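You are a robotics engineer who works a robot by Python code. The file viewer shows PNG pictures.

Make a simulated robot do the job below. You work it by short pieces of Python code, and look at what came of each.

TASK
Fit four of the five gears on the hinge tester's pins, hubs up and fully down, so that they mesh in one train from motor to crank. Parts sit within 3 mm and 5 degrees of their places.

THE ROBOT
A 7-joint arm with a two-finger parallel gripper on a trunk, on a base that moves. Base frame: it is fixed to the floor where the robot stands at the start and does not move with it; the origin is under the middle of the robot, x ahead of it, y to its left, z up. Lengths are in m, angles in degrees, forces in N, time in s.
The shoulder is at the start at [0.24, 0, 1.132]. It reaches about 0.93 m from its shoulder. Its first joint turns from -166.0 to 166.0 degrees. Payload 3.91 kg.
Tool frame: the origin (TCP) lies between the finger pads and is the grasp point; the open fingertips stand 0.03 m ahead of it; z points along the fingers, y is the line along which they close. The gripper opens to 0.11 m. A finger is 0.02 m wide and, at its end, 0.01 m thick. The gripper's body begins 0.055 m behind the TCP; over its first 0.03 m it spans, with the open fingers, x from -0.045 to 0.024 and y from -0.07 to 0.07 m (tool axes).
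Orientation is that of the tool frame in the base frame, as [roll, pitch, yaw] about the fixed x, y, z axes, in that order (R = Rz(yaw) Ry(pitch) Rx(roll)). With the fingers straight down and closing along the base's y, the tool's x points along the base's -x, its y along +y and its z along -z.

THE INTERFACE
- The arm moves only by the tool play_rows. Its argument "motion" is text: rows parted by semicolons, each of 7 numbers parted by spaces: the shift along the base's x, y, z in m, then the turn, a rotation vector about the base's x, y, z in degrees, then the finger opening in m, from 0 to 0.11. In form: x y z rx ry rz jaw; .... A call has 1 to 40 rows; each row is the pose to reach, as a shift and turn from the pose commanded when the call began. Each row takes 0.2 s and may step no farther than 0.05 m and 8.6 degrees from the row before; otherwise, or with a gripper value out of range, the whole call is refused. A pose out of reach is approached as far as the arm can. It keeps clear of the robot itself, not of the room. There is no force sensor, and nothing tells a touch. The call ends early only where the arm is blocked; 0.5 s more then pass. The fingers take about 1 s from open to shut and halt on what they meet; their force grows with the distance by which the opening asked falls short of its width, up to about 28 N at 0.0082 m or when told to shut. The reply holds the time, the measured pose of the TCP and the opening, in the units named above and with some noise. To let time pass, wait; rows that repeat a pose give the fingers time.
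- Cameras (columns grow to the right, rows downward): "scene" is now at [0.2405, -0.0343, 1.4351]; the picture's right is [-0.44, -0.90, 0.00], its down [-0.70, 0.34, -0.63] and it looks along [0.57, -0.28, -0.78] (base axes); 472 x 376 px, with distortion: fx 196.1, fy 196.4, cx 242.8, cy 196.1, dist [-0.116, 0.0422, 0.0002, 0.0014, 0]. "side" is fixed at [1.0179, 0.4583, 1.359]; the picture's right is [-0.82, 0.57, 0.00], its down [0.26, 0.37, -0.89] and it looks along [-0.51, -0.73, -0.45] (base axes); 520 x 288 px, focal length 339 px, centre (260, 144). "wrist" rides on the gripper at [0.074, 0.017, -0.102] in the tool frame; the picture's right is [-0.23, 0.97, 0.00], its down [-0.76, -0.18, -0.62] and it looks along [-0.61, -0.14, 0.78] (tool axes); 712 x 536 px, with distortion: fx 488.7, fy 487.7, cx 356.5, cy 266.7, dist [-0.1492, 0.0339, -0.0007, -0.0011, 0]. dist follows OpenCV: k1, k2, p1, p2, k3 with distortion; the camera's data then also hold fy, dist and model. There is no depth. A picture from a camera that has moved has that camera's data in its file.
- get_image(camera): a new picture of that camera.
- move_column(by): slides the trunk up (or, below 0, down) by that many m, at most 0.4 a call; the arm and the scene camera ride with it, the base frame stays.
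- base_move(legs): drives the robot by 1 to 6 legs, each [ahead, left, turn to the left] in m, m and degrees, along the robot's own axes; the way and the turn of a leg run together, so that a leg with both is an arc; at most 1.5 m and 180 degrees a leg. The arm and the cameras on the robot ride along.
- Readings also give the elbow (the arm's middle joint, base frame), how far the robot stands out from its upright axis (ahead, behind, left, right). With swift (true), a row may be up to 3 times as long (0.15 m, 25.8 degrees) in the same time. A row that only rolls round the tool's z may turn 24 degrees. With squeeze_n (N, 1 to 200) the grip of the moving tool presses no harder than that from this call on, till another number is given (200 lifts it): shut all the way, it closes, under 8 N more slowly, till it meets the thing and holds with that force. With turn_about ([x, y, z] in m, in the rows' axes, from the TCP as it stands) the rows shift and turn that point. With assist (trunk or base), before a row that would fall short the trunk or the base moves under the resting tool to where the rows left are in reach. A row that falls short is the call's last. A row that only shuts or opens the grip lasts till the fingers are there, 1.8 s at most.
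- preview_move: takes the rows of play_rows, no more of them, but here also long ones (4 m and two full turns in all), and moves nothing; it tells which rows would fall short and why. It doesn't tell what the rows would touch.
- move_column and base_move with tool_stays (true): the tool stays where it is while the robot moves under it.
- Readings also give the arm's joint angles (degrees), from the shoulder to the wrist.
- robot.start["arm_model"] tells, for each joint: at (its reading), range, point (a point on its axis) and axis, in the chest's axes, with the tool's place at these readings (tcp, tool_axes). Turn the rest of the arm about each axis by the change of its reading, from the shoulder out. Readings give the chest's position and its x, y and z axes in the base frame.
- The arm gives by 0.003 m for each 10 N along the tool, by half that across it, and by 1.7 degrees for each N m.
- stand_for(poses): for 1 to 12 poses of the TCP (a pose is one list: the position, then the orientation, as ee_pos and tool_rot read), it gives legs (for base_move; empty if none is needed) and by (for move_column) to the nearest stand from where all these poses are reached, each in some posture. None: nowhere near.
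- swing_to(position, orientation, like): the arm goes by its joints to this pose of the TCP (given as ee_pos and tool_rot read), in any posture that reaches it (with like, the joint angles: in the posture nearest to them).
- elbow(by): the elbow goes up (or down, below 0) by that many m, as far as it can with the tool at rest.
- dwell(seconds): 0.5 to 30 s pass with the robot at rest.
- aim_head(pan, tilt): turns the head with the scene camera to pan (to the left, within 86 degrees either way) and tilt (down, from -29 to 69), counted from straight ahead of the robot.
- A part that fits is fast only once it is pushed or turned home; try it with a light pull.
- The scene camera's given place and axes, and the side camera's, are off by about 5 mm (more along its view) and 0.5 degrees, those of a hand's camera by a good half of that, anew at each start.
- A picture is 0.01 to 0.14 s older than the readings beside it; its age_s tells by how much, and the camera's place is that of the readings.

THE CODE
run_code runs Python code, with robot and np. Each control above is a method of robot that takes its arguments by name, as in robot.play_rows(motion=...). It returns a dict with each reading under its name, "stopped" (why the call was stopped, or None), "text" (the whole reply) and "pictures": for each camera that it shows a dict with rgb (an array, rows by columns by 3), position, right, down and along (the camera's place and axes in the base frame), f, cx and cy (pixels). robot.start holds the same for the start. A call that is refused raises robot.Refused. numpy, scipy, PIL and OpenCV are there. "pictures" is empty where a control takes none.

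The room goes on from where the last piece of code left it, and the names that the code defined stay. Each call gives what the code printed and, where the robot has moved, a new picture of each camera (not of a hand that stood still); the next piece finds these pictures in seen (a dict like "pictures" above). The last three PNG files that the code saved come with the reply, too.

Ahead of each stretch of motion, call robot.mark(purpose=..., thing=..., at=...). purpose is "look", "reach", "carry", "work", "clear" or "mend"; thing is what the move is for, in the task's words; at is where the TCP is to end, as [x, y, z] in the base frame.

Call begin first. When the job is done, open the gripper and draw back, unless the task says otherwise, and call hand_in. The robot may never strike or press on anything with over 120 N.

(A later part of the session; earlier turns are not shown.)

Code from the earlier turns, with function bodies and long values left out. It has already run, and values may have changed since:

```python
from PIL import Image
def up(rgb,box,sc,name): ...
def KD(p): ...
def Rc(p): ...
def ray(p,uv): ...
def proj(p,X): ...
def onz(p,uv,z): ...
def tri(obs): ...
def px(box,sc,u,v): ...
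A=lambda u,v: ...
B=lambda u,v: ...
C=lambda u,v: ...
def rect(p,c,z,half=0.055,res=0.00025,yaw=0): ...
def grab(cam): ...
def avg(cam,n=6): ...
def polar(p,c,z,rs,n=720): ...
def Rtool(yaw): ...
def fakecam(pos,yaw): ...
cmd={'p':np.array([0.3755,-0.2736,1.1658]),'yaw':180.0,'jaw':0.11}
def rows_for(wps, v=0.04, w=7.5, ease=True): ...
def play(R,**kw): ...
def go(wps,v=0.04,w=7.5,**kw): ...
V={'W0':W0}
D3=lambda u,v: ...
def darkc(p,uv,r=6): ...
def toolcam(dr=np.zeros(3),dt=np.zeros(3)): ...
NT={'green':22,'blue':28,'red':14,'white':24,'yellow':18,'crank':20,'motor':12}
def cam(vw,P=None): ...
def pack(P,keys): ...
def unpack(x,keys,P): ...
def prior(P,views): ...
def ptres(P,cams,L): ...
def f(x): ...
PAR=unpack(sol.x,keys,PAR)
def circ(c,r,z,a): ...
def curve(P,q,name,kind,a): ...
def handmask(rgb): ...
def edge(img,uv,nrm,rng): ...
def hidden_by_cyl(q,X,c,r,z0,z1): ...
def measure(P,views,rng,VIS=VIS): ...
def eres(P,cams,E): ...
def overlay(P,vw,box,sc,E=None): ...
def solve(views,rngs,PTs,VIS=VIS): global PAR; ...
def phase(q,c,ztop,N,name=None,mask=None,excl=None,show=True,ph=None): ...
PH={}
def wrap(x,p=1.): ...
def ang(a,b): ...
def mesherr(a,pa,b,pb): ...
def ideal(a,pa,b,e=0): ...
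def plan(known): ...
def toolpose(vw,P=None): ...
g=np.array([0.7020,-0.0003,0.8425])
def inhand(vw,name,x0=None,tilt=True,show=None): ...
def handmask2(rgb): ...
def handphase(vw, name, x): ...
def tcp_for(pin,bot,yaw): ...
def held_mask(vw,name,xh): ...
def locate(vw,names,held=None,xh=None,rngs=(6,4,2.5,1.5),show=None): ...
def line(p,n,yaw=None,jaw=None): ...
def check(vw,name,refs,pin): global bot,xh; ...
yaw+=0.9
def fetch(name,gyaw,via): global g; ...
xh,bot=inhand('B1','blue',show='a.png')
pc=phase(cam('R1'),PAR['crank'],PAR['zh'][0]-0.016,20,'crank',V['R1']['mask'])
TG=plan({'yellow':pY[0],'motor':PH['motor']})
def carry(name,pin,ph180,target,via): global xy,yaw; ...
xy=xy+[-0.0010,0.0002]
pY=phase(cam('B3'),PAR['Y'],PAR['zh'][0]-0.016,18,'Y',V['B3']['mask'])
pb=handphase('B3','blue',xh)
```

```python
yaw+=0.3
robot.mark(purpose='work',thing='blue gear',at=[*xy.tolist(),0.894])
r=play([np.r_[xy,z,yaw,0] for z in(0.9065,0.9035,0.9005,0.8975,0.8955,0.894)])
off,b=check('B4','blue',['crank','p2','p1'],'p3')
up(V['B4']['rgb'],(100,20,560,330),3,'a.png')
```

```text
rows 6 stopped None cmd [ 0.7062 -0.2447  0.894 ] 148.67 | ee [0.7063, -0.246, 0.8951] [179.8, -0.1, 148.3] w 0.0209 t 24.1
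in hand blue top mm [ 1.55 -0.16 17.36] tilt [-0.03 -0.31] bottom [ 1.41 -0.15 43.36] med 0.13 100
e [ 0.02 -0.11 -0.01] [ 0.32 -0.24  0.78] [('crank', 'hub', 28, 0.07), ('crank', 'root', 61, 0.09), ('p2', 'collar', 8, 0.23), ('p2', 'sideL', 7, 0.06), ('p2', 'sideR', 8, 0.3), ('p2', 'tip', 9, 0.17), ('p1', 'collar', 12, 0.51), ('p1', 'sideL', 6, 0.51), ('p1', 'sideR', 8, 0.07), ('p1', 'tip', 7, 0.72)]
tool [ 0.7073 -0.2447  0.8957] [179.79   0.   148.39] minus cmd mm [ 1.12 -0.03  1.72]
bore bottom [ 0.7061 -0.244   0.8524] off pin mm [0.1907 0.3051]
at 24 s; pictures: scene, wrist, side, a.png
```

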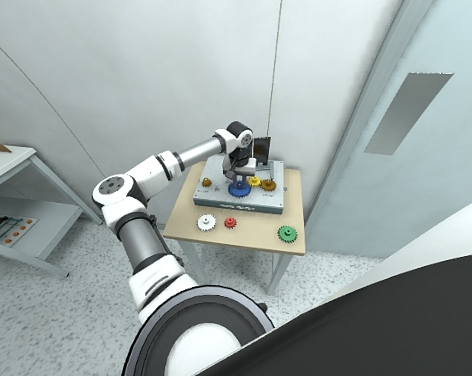

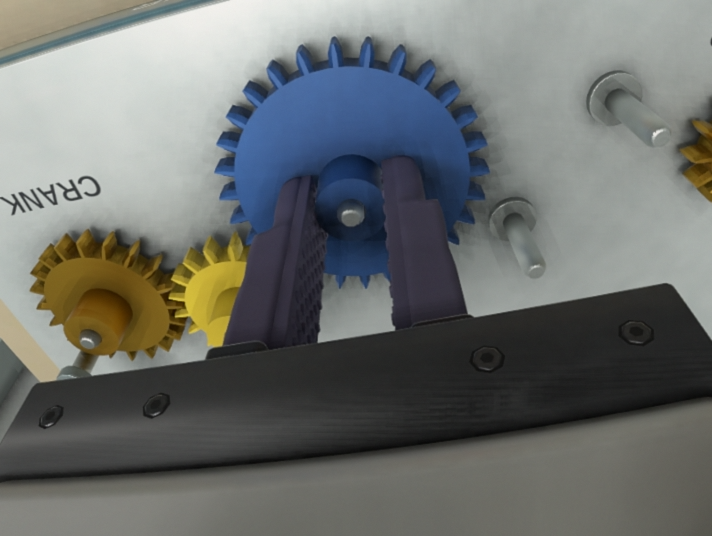

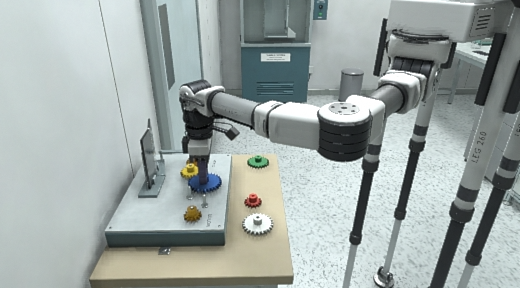

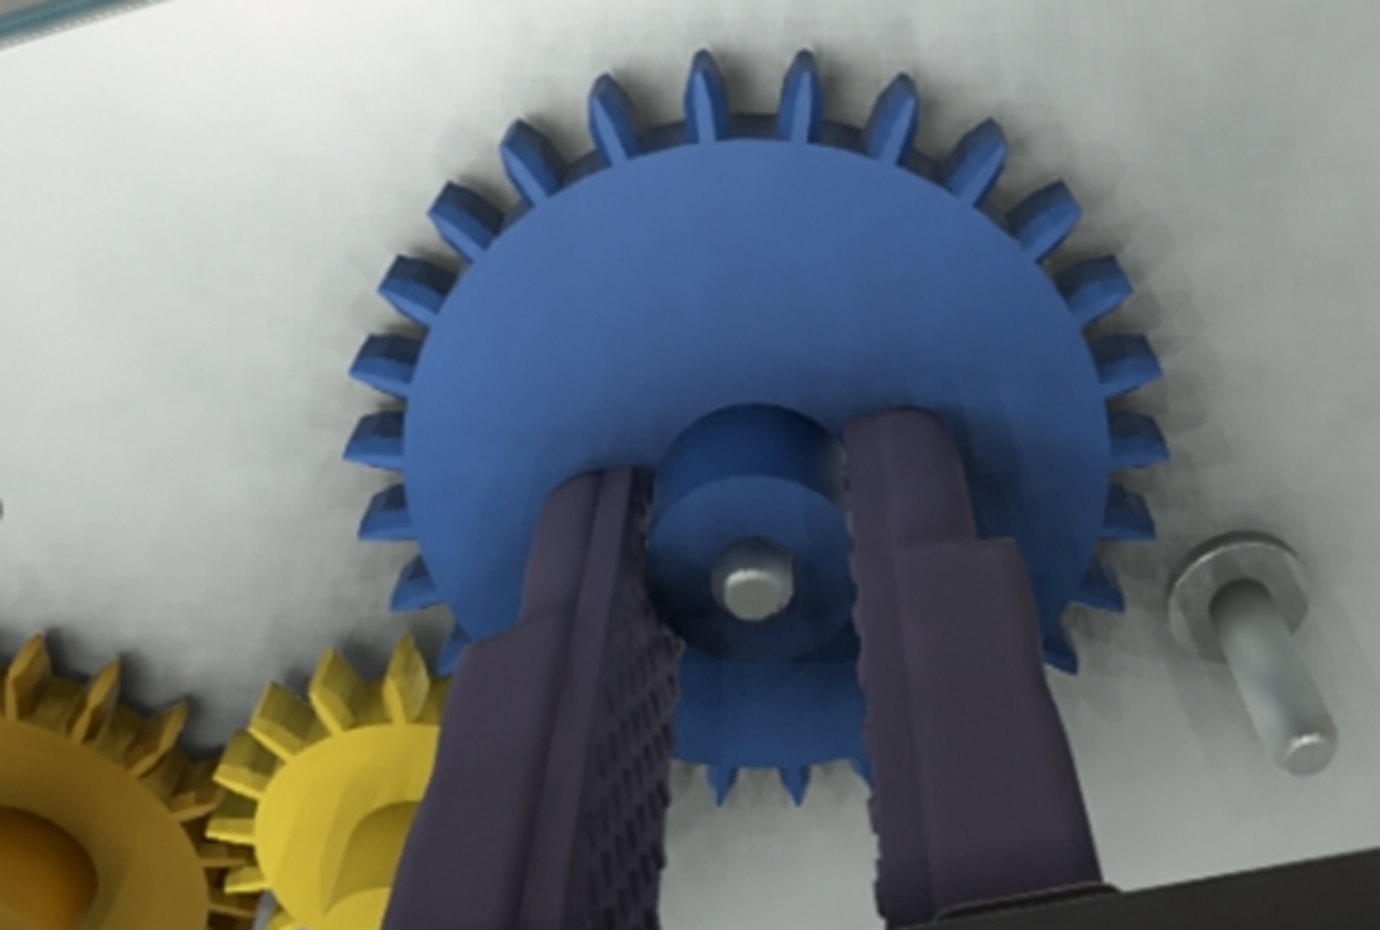

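```python
robot.mark(purpose='clear',thing='blue gear',at=[*xy.tolist(),0.935])
r=play([np.r_[xy,0.894,yaw,0.042]]+[np.r_[xy,z,yaw,0.042] for z in(0.903,0.92,0.935)])
V['R2']=avg('wrist',3)
r=fetch('red',151,[([0.665,-0.208,0.94],150,0.045),([0.62,-0.169,0.91],151,0.045)])
V['C0']=avg('wrist',3)
NT['B']=28;PAR['B']=PAR['p3'].copy()
locate('R2',['crank','Y','B','p2','p1'])
pB=phase(cam('R2'),PAR['B'],PAR['zh'][0]-0.016,28,'B',V['R2']['mask']);print(pB[0])
Image.fromarray(V['R2']['rgb'][:360]).resize((1424,720),Image.BICUBIC).save('a.png');Image.fromarray(pB[1]).save('b.png')
```

```text
rows 4 stopped None cmd [ 0.7062 -0.2447  0.935 ] 148.67 | ee [0.7064, -0.2441, 0.9361] [179.8, 0.0, 148.3] w 0.0419 t 26.0
rows 9 stopped None cmd [ 0.6099 -0.1595  0.8425] 151.0 | ee [0.6093, -0.1606, 0.842] [179.9, -0.1, 150.9] w 0.0448 t 28.1
e [0.09 0.13 0.03] [ 0.05 -1.56  1.41] [('crank', 'hub', 38, 0.17), ('crank', 'root', 63, 0.22), ('Y', 'root', 33, 0.19), ('B', 'hub', 40, 0.24), ('B', 'root', 58, 0.31), ('p2', 'collar', 9, 0.44), ('p2', 'sideL', 7, 0.47), ('p2', 'sideR', 8, 0.88), ('p2', 'tip', 9, 0.25), ('p1', 'collar', 11, 0.63), ('p1', 'sideL', 7, 0.17), ('p1', 'sideR', 7, 0.6), ('p1', 'tip', 9, 0.25)]
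tool [ 0.7069 -0.2453  0.9364] [179.56  -0.13 148.49] minus cmd mm [ 97.   -85.79  93.91]
0.22284684912534838
at 28 s; pictures: scene, wrist, side, a.png, b.png
```

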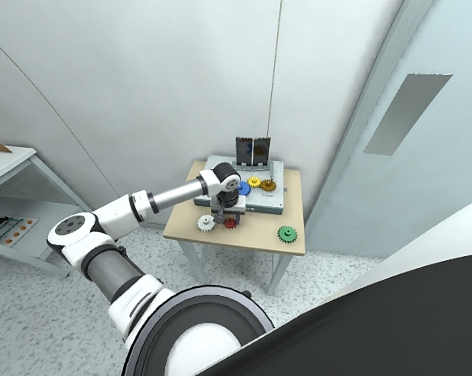

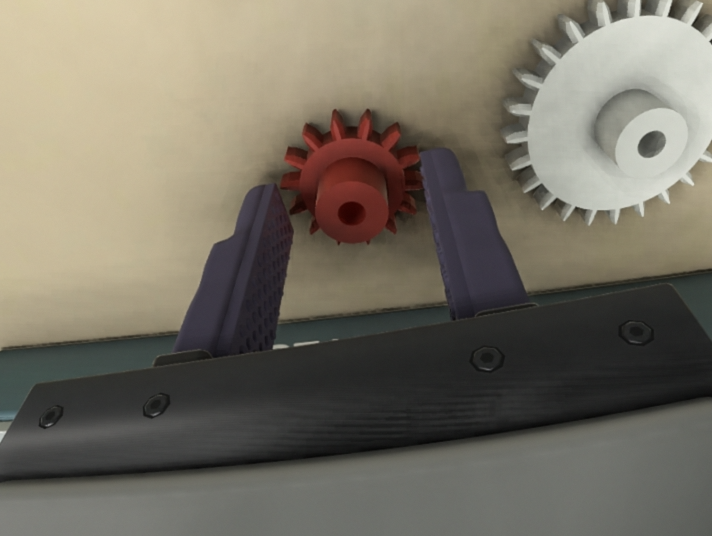

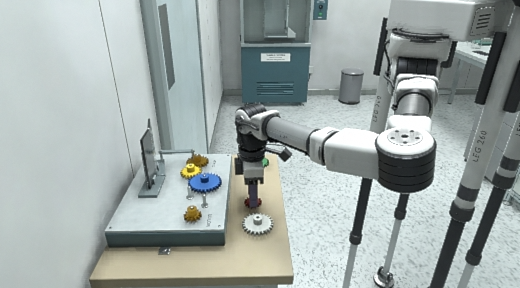

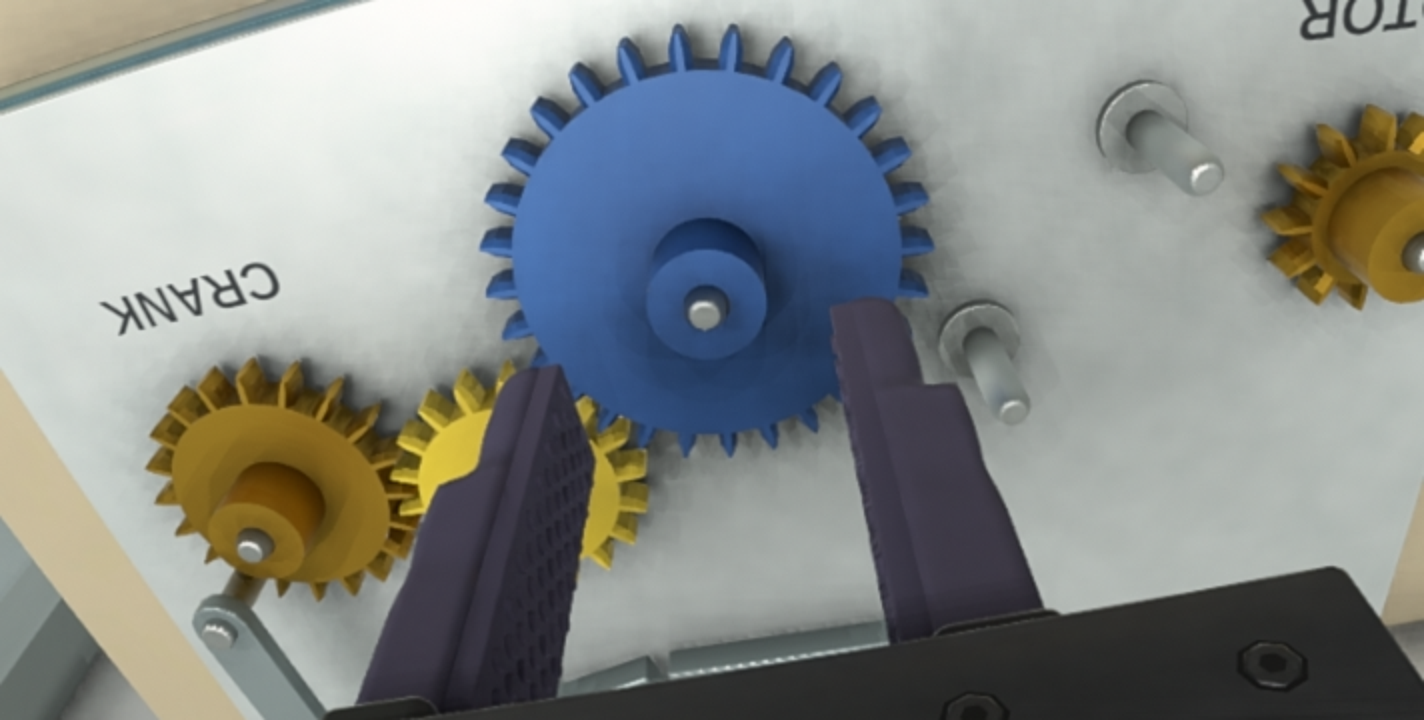

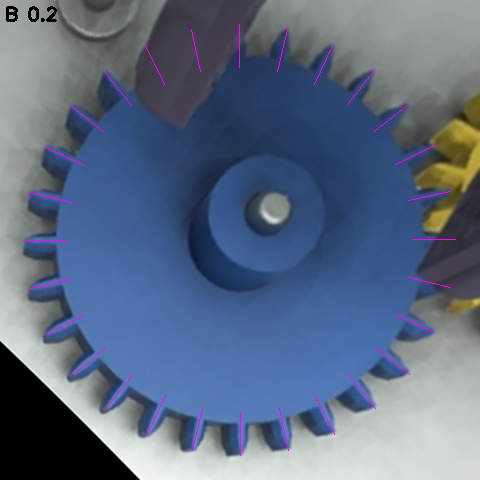

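```python
r=play([np.r_[g,cmd['yaw'],0]])
V['C1']=avg('wrist',3)
xh,bot=inhand('C1','red',show='a.png')
pr=handphase('C1','red',xh);print(wrap(pr[0]+cmd['yaw']-180,360/14));Image.fromarray(pr[1]).save('b.png')
TG=plan({'blue':pB[0],'motor':PH['motor']});print(TG)
assert 0.018<r['gripper_width']<0.023 and abs(xh[0])<0.003 and abs(wrap(pr[0]+cmd['yaw']-180-PH['red'],360/14))<2
r=carry('red','p2',pr[0],TG['red'],[g+[0.002,0,0.05],[0.645,-0.172,0.942],[0.73,-0.204,0.953]])
off,b=check('C2','red',['Y','B','p1','motor'],'p2')
```

```text
rows 1 stopped None cmd [ 0.6099 -0.1595  0.8425] 151.0 | ee [0.6093, -0.1606, 0.842] [179.9, -0.1, 150.9] w 0.0211 t 29.1
in hand red top mm [ 0.61 -0.11 17.46] tilt [ 0.16 -0.32] bottom [ 0.47 -0.18 43.46] med 0.15 82
-1.3812418333381302
mismatch 0.046 [('blue', 'red', np.float64(0.015)), ('red', 'green', np.float64(-0.015)), ('green', 'motor', np.float64(0.015))]
{'red': np.float64(-11.137672669650566), 'green': np.float64(-6.479670976630631)}
yaw 141.24356916368757
rows 12 stopped None cmd [ 0.763  -0.2161  0.93  ] 141.24 | ee [0.7631, -0.2168, 0.93] [180.0, -0.2, 141.1] w 0.0211 t 31.9
in hand red top mm [ 0.48 -0.13 17.65] tilt [ 0.19 -0.15] bottom [ 0.42 -0.21 43.65] med 0.18 82
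e [ 0.14  0.01 -0.08] [ 0.37 -0.52  0.98] [('Y', 'hub', 39, 0.2), ('Y', 'root', 60, 0.18), ('B', 'hub', 30, 0.46), ('B', 'root', 68, 0.5), ('p1', 'collar', 7, 0.63), ('p1', 'sideR', 8, 0.61), ('p1', 'tip', 8, 0.35), ('motor', 'hub', 34, 0.12), ('motor', 'root', 21, 0.21)]
tool [ 0.764  -0.2162  0.9303] [179.9   -0.35 141.31] minus cmd mm [ 1.01 -0.09  0.29]
bore bottom [ 0.7634 -0.2159  0.8866] off pin mm [0.8708 0.0816]
at 32 s; pictures: scene, wrist, side, a.png, b.png
```

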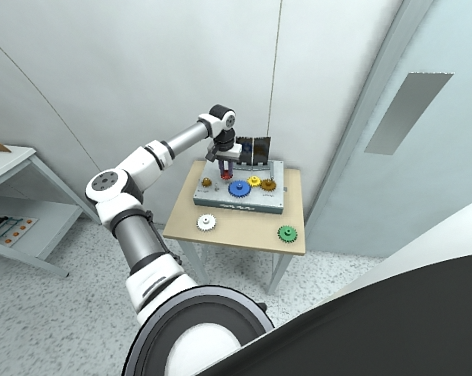

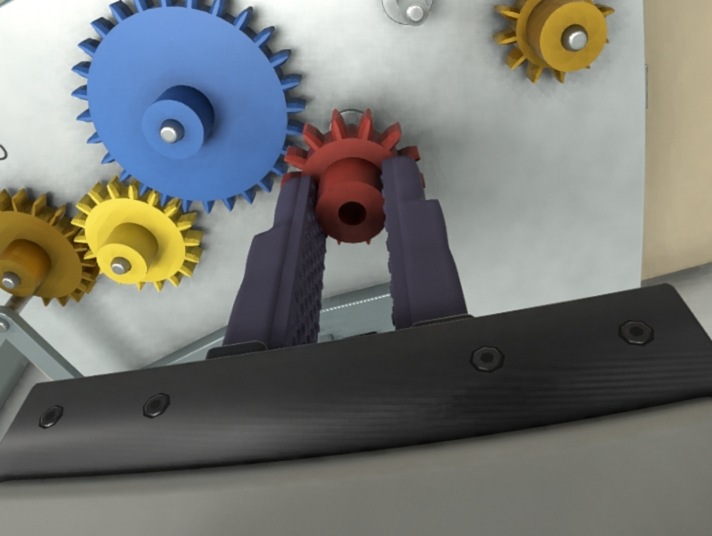

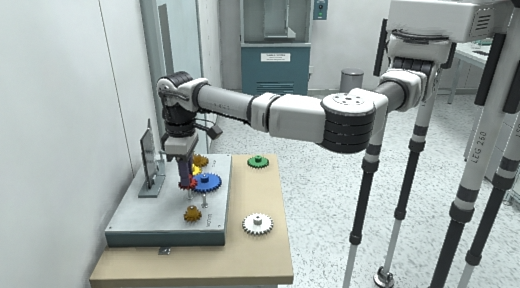

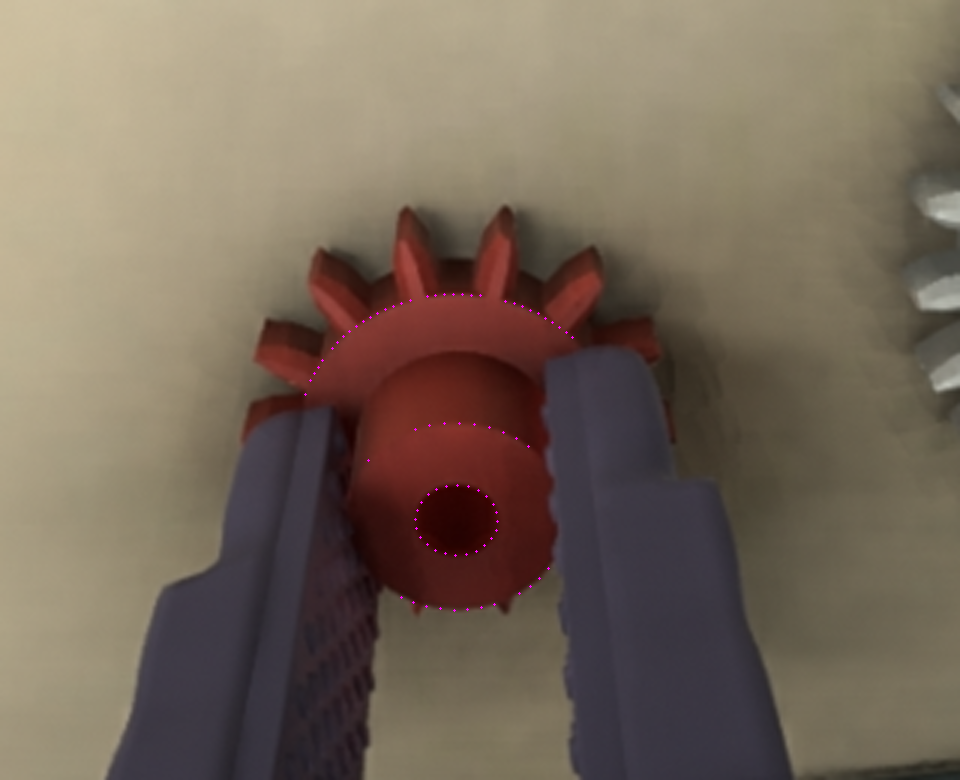

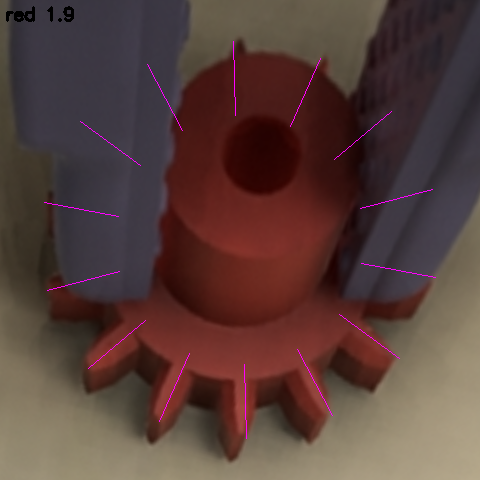

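```python
xy=xy+[-0.0005,0.0];yaw+=1.4
r=play([np.r_[xy,z,yaw,0] for z in(0.9285,0.927,0.925,0.923,0.920,0.915,0.910)])
off,b=check('C3','red',['Y','B','p1','motor'],'p2')
pB=phase(cam('C3'),PAR['B'],PAR['zh'][0]-0.016,28,'B',V['C3']['mask']);pM=phase(cam('C2'),PAR['motor'],PAR['zh'][0]-0.016,12,'M',V['C2']['mask']);print(pB[0],pM[0],mesherr('blue',pB[0],'red',PH['red']+yaw-151))
up(V['C3']['rgb'],(150,20,500,280),4,'a.png');Image.fromarray(np.hstack([pB[1],pM[1]])).save('b.png')
```

```text
rows 7 stopped None cmd [ 0.7625 -0.2161  0.91  ] 142.64 | ee [0.7619, -0.2161, 0.9099] [179.9, -0.3, 142.6] w 0.0211 t 33.6
in hand red top mm [ 0.44 -0.16 17.79] tilt [ 0.1  -0.22] bottom [ 0.34 -0.2  43.79] med 0.14 82
e [0.17 0.04 0.05] [0.89 0.47 1.28] [('Y', 'hub', 39, 0.17), ('Y', 'root', 57, 0.21), ('B', 'hub', 25, 0.6), ('B', 'root', 69, 0.54), ('p1', 'collar', 10, 1.17), ('p1', 'sideL', 8, 0.15), ('p1', 'sideR', 8, 0.83), ('p1', 'tip', 8, 0.39), ('motor', 'hub', 40, 0.09), ('motor', 'root', 35, 0.16)]
tool [ 0.7629 -0.2163  0.9111] [179.89  -0.36 142.83] minus cmd mm [ 0.39 -0.2   1.07]
bore bottom [ 0.7623 -0.216   0.8673] off pin mm [-0.1955 -0.0705]
-0.003123677903654027 -7.250733916019667 0.03924720033482387
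at 34 s; pictures: scene, wrist, side, a.png, b.png
```

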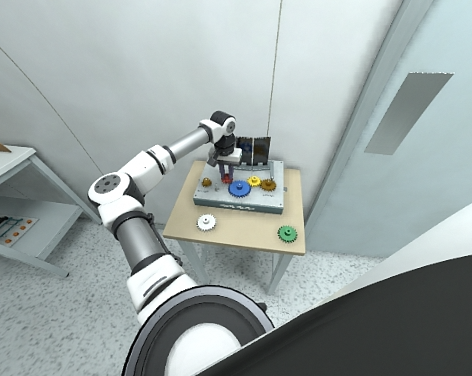

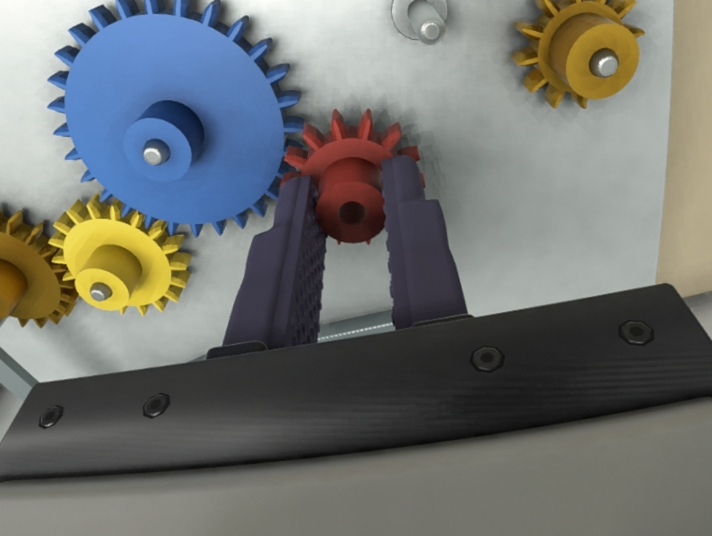

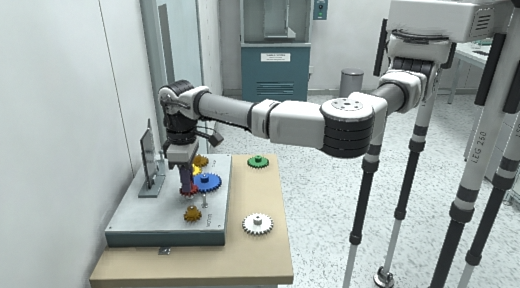

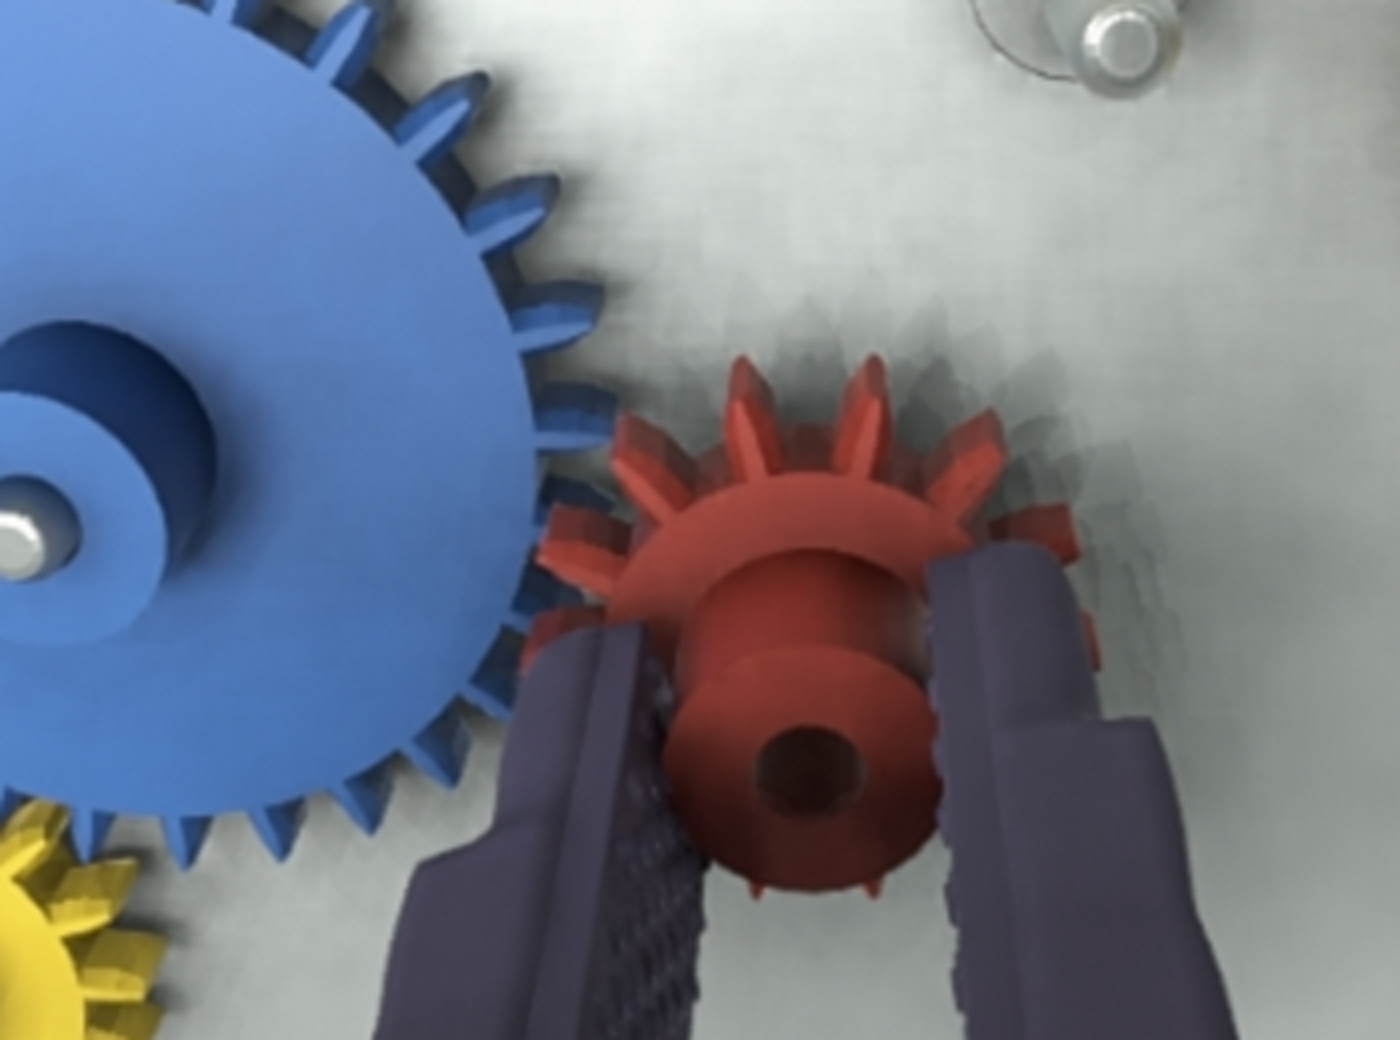

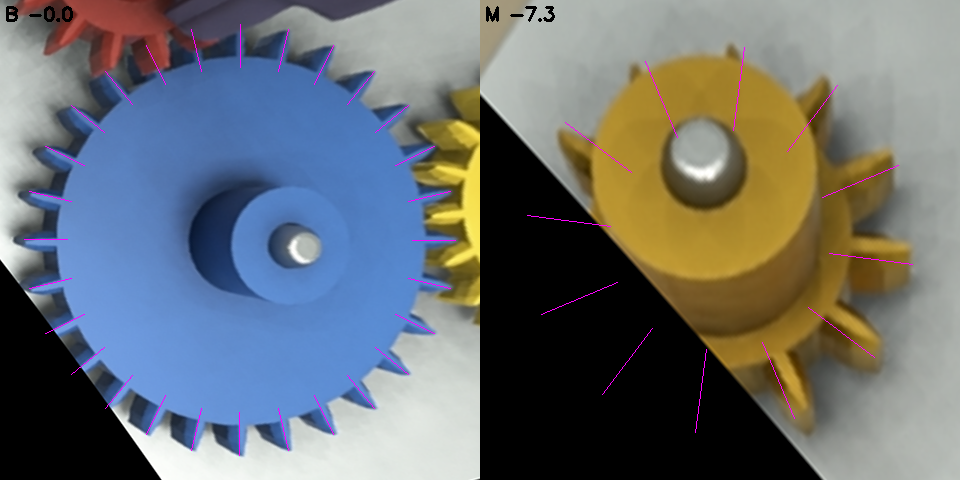

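```python
yaw+=0.3
robot.mark(purpose='work',thing='red gear',at=[*xy.tolist(),0.8942])
r=play([np.r_[xy,z,yaw,0] for z in(0.9065,0.9035,0.9005,0.8975,0.8955,0.8942)])
off,b=check('C4','red',['Y','B','p1','motor'],'p2')
up(V['C4']['rgb'],(150,20,500,280),4,'a.png')
```

```text
rows 6 stopped None cmd [ 0.7625 -0.2161  0.8942] 142.94 | ee [0.7624, -0.2162, 0.8949] [179.9, -0.3, 142.6] w 0.0211 t 34.9
in hand red top mm [ 0.47 -0.12 17.69] tilt [ 0.2  -0.21] bottom [ 0.38 -0.21 43.69] med 0.15 78
e [ 0.17  0.09 -0.05] [ 0.79 -1.19  1.59] [('Y', 'hub', 39, 0.19), ('Y', 'root', 56, 0.24), ('B', 'hub', 26, 0.5), ('B', 'root', 68, 0.55), ('p1', 'collar', 11, 1.08), ('p1', 'sideL', 8, 0.17), ('p1', 'sideR', 7, 0.83), ('p1', 'tip', 7, 0.37), ('motor', 'hub', 39, 0.11), ('motor', 'root', 38, 0.09)]
tool [ 0.7629 -0.2165  0.8964] [179.9   -0.38 142.83] minus cmd mm [ 0.45 -0.35  2.16]
bore bottom [ 0.7623 -0.2162  0.8527] off pin mm [-0.1841 -0.206 ]
at 35 s; pictures: scene, wrist, side, a.png
```

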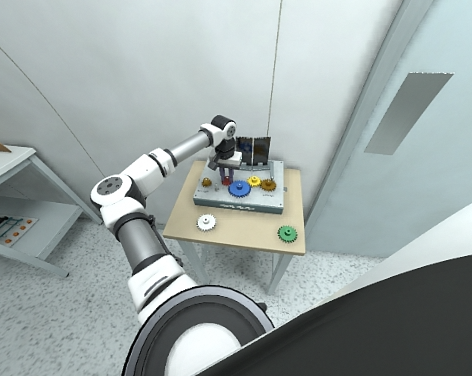

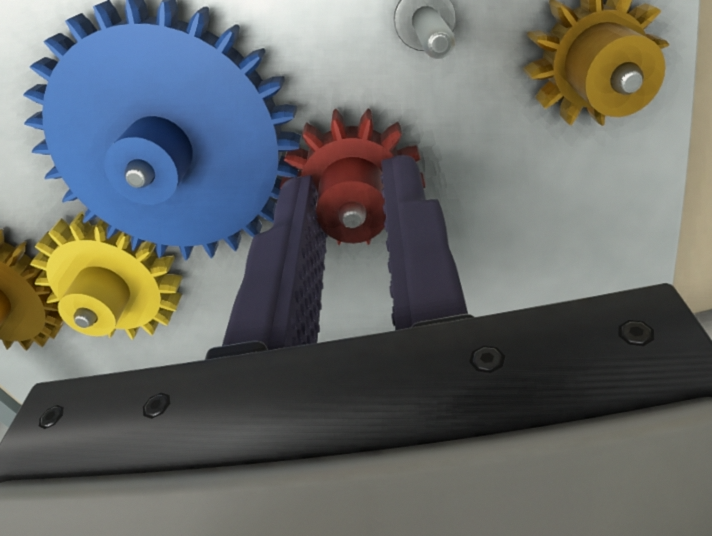

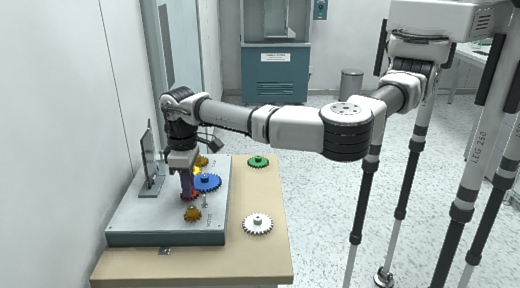

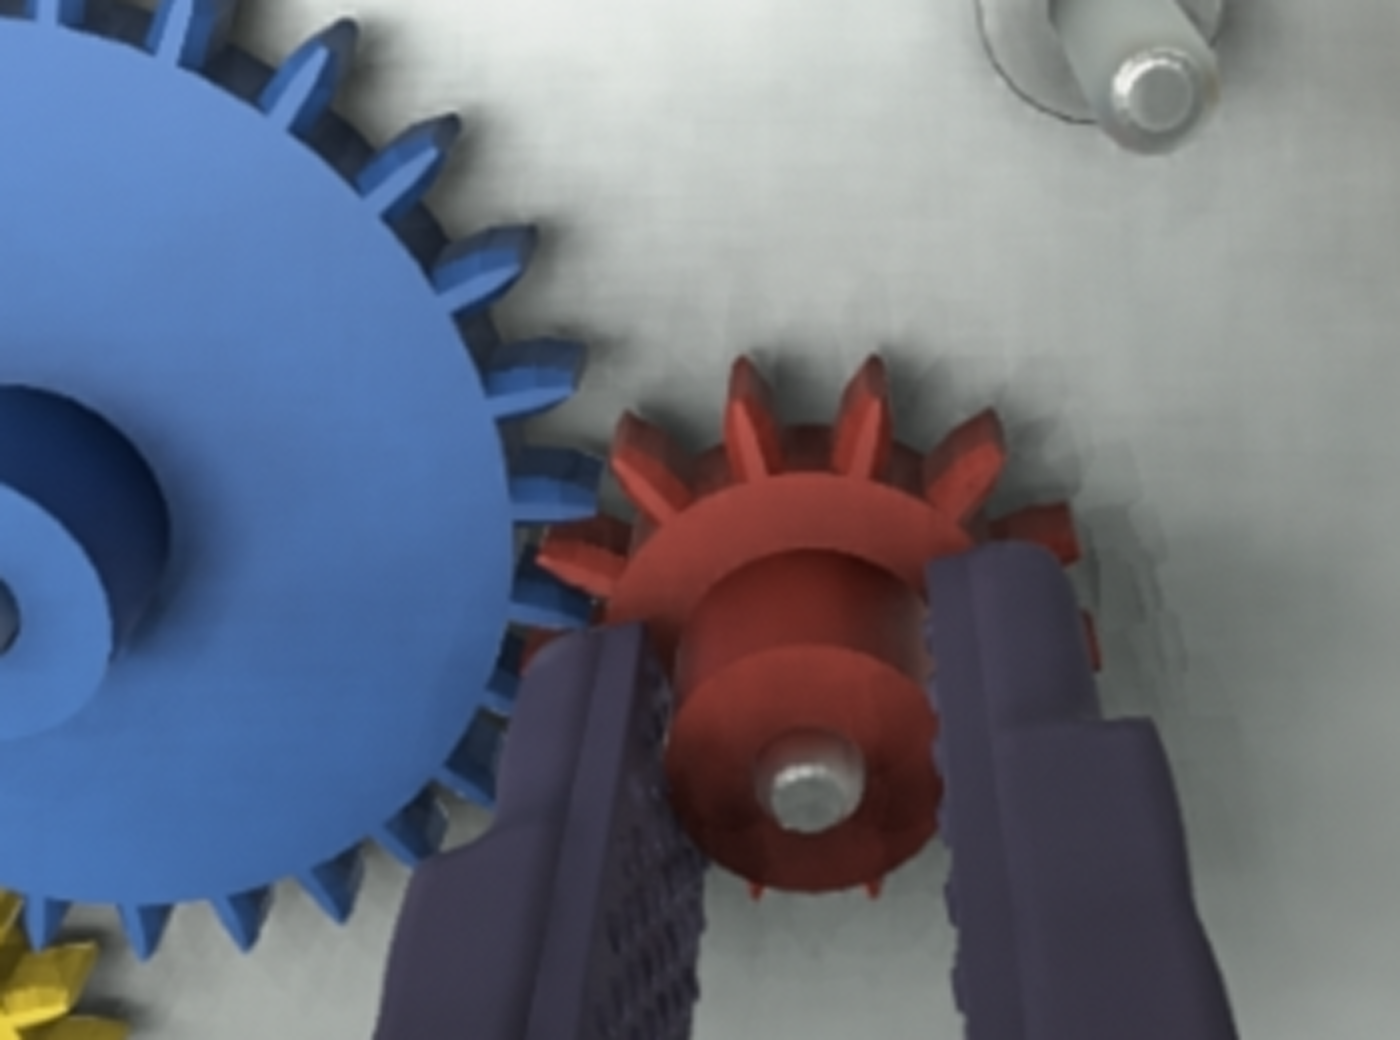

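```python
robot.mark(purpose='clear',thing='red gear',at=[*xy.tolist(),0.935])
r=play([np.r_[xy,0.8942,yaw,0.042]]+[np.r_[xy,z,yaw,0.042] for z in(0.903,0.92,0.935)])
V['R3']=avg('wrist',3)
r=fetch('green',143.5,[([0.68,-0.248,0.95],143,0.045),([0.50,-0.318,0.915],143.5,0.045)])
V['D0']=avg('wrist',3)
NT['R']=14;PAR['R']=PAR['p2'].copy()
locate('R3',['Y','B','R','p1','motor'])
pR=phase(cam('R3'),PAR['R'],PAR['zh'][0]-0.016,14,'R',V['R3']['mask']);print(pR[0])
pG=phase(cam('D0'),PAR['green'],PAR['zt'][0]-0.016,22,'G',handmask(V['D0']['rgb']))
pM=phase(cam('C4'),PAR['motor'],PAR['zh'][0]-0.016,12,'M',V['C4']['mask'],ph=-3.4)
Image.fromarray(V['R3']['rgb'][:360]).resize((1424,720),Image.BICUBIC).save('a.png');Image.fromarray(np.hstack([pR[1],pM[1],pG[1]])).save('b.png')
```

```text
rows 4 stopped None cmd [ 0.7625 -0.2161  0.935 ] 142.94 | ee [0.7621, -0.2171, 0.9347] [179.9, -0.2, 142.6] w 0.0419 t 36.6
rows 15 stopped None cmd [ 0.4779 -0.3259  0.8425] 143.5 | ee [0.4779, -0.3258, 0.8428] [-179.9, 0.0, 143.4] w 0.0449 t 39.9
e [ 0.08 -0.06 -0.16] [ 0.12 -0.26  0.69] [('Y', 'hub', 38, 0.25), ('Y', 'root', 60, 0.19), ('B', 'hub', 26, 0.7), ('B', 'root', 61, 0.51), ('R', 'hub', 39, 0.16), ('R', 'root', 49, 0.21), ('p1', 'collar', 6, 0.86), ('p1', 'sideR', 8, 0.08), ('p1', 'tip', 9, 0.26), ('motor', 'hub', 34, 0.17), ('motor', 'root', 21, 0.14)]
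tool [ 0.7632 -0.2176  0.9361] [179.98  -0.25 142.75] minus cmd mm [285.26 108.29  93.56]
-10.780216749147261
at 40 s; pictures: scene, wrist, side, a.png, b.png
```

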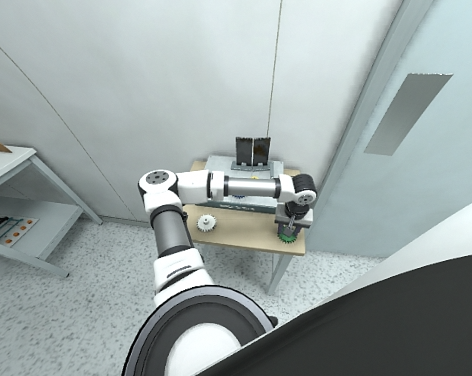

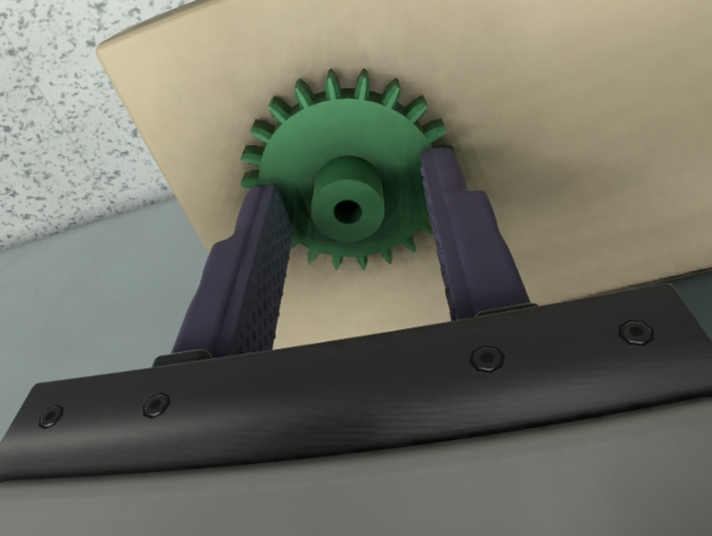

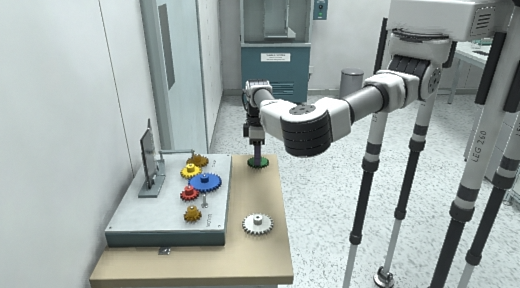

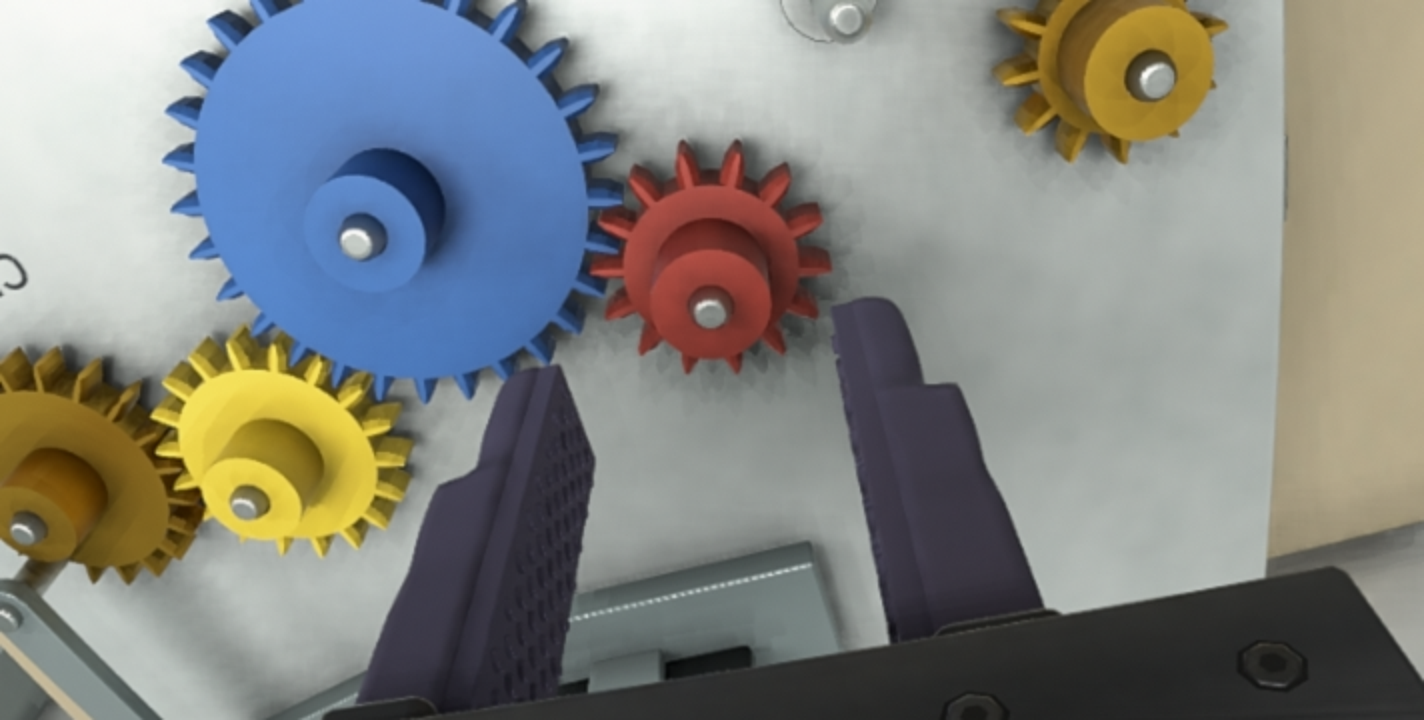

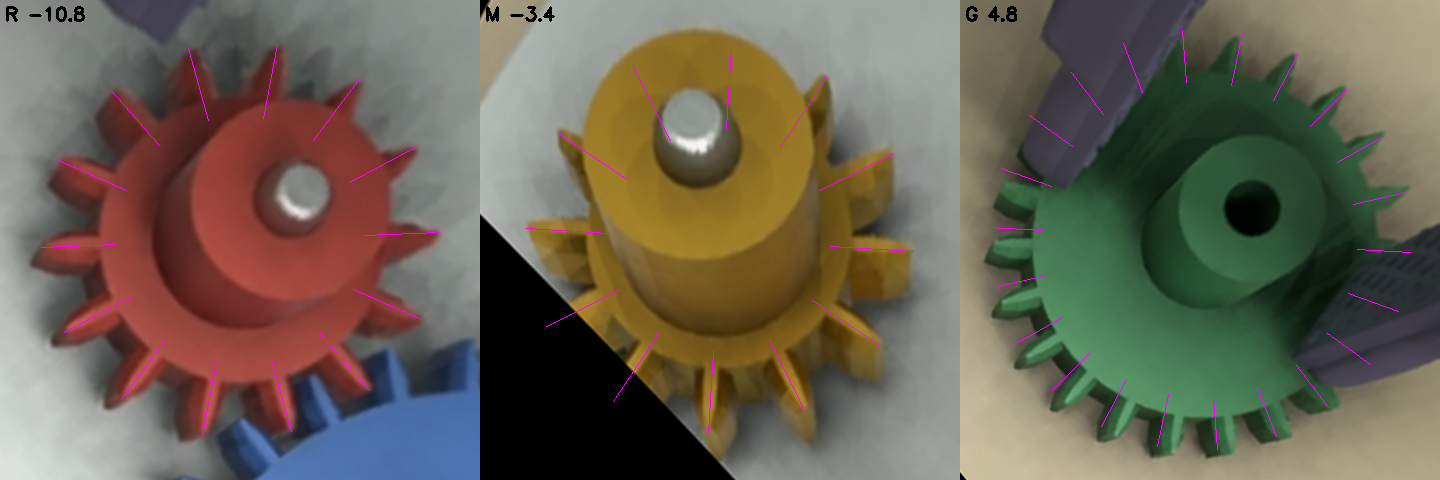

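```python
r=play([np.r_[g,cmd['yaw'],0]])
V['D1']=avg('wrist',3)
xh,bot=inhand('D1','green',x0=[0.001,0,0.0175,0,0],show='a.png')
pg=handphase('D1','green',xh);print(wrap(pg[0]+cmd['yaw']-180,360/22),PH['green']);Image.fromarray(pg[1]).save('b.png')
TG=plan({'red':pR[0],'motor':PH['motor']});print(TG)
```

```text
rows 1 stopped None cmd [ 0.4779 -0.3259  0.8425] 143.5 | ee [0.4779, -0.3257, 0.8429] [-179.9, 0.1, 143.4] w 0.0208 t 40.9
in hand green top mm [ 1.2  -0.12 17.86] tilt [ 0.05 -0.25] bottom [ 1.08 -0.14 43.86] med 0.09 104
-7.8578384089254545 7.614667262866306
mismatch 0.045 [('red', 'green', np.float64(-0.022)), ('green', 'motor', np.float64(0.022))]
{'green': np.float64(-6.593406951336293)}
at 41 s; pictures: scene, wrist, side, a.png, b.png
```

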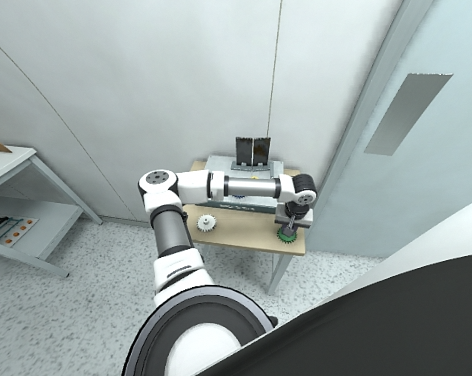

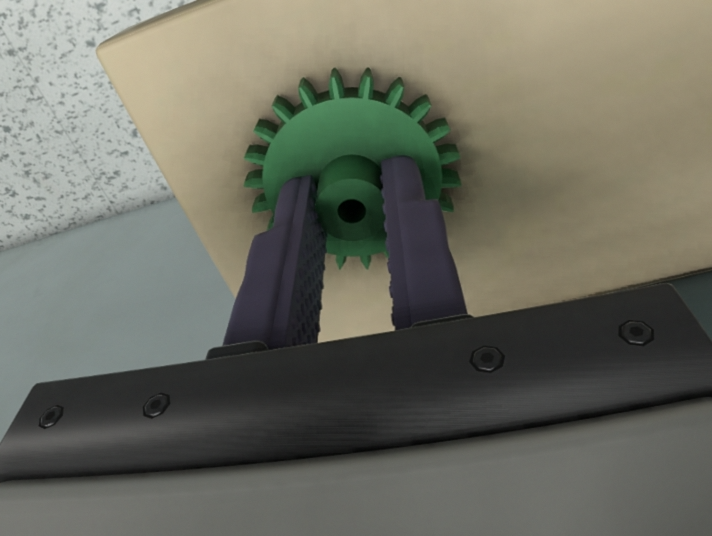

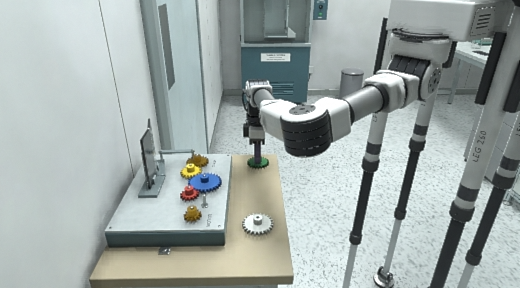

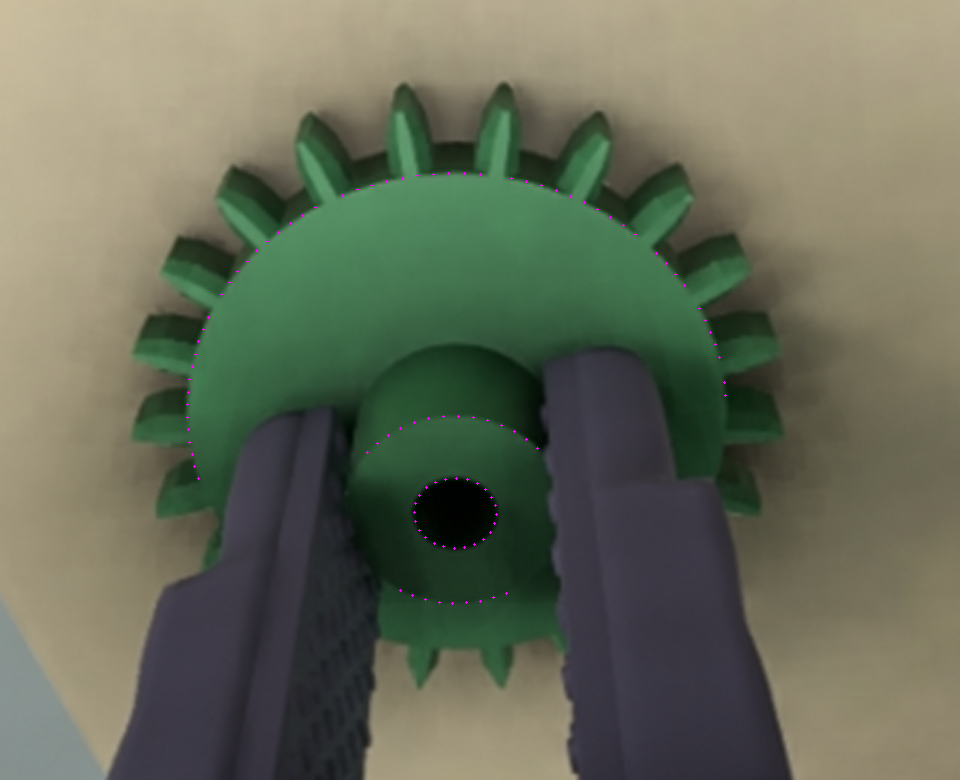

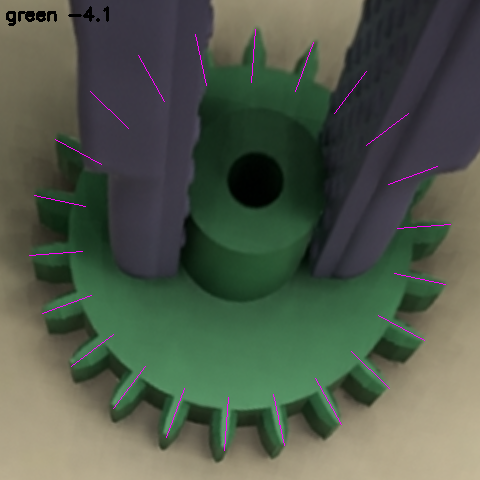

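```python
r=carry('green','p1',pg[0]-0.4,TG['green'],[g+[0.002,0.001,0.05],[0.515,-0.303,0.942],[0.715,-0.183,0.954]])
off,b=check('D2','green',['Y','B','motor'],'p1')
```

```text
yaw 145.16443145758916
rows 17 stopped None cmd [ 0.748  -0.1645  0.93  ] 145.16 | ee [0.7475, -0.1647, 0.9309] [179.9, 0.0, 145.2] w 0.0208 t 44.7
in hand green top mm [ 1.2  -0.14 17.8 ] tilt [-0.04 -0.33] bottom [ 1.05 -0.12 43.8 ] med 0.14 102
e [ 0.18  0.06 -0.05] [ 0.36 -0.8   0.75] [('Y', 'hub', 40, 0.16), ('Y', 'root', 63, 0.2), ('B', 'hub', 22, 0.48), ('B', 'root', 70, 0.34), ('motor', 'hub', 32, 0.12), ('motor', 'root', 22, 0.19)]
tool [ 0.7483 -0.1645  0.9313] [179.84  -0.18 145.2 ] minus cmd mm [ 0.29 -0.    1.26]
bore bottom [ 0.7473 -0.1638  0.8875] off pin mm [0.2874 0.1698]
at 45 s; pictures: scene, wrist, side
```

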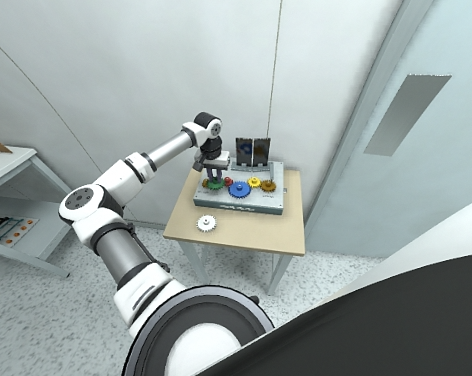

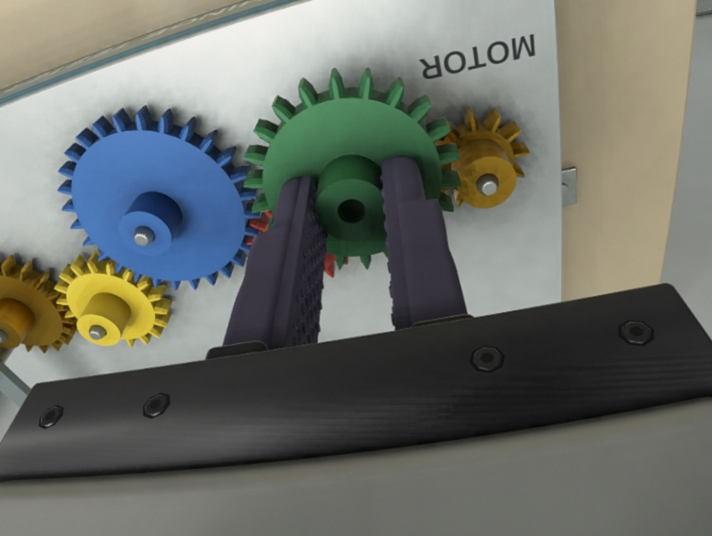

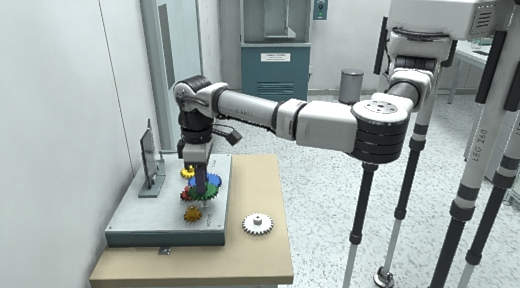

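```python
r=play([np.r_[xy,z,yaw,0] for z in(0.928,0.9255,0.923,0.920,0.915,0.910)])
off,b=check('D3','green',['Y','B','motor'],'p1')
up(V['D3']['rgb'],(200,40,580,300),3,'a.png')
```

```text
rows 6 stopped None cmd [ 0.748  -0.1645  0.91  ] 145.16 | ee [0.747, -0.165, 0.9091] [-180.0, -0.3, 145.2] w 0.0208 t 46.2
in hand green top mm [ 1.17 -0.14 17.86] tilt [0.01 0.03] bottom [ 1.18 -0.15 43.86] med 0.11 103
e [ 0.14  0.07 -0.09] [-0.06 -0.73  1.06] [('Y', 'hub', 21, 0.36), ('Y', 'root', 49, 0.38), ('B', 'hub', 20, 0.26), ('B', 'root', 70, 0.21), ('motor', 'hub', 37, 0.09), ('motor', 'root', 20, 0.28)]
tool [ 0.7482 -0.1649  0.9107] [179.92  -0.38 145.23] minus cmd mm [ 0.22 -0.42  0.74]
bore bottom [ 0.747  -0.1641  0.8669] off pin mm [-0.0698 -0.1565]
at 46 s; pictures: scene, wrist, side, a.png
```

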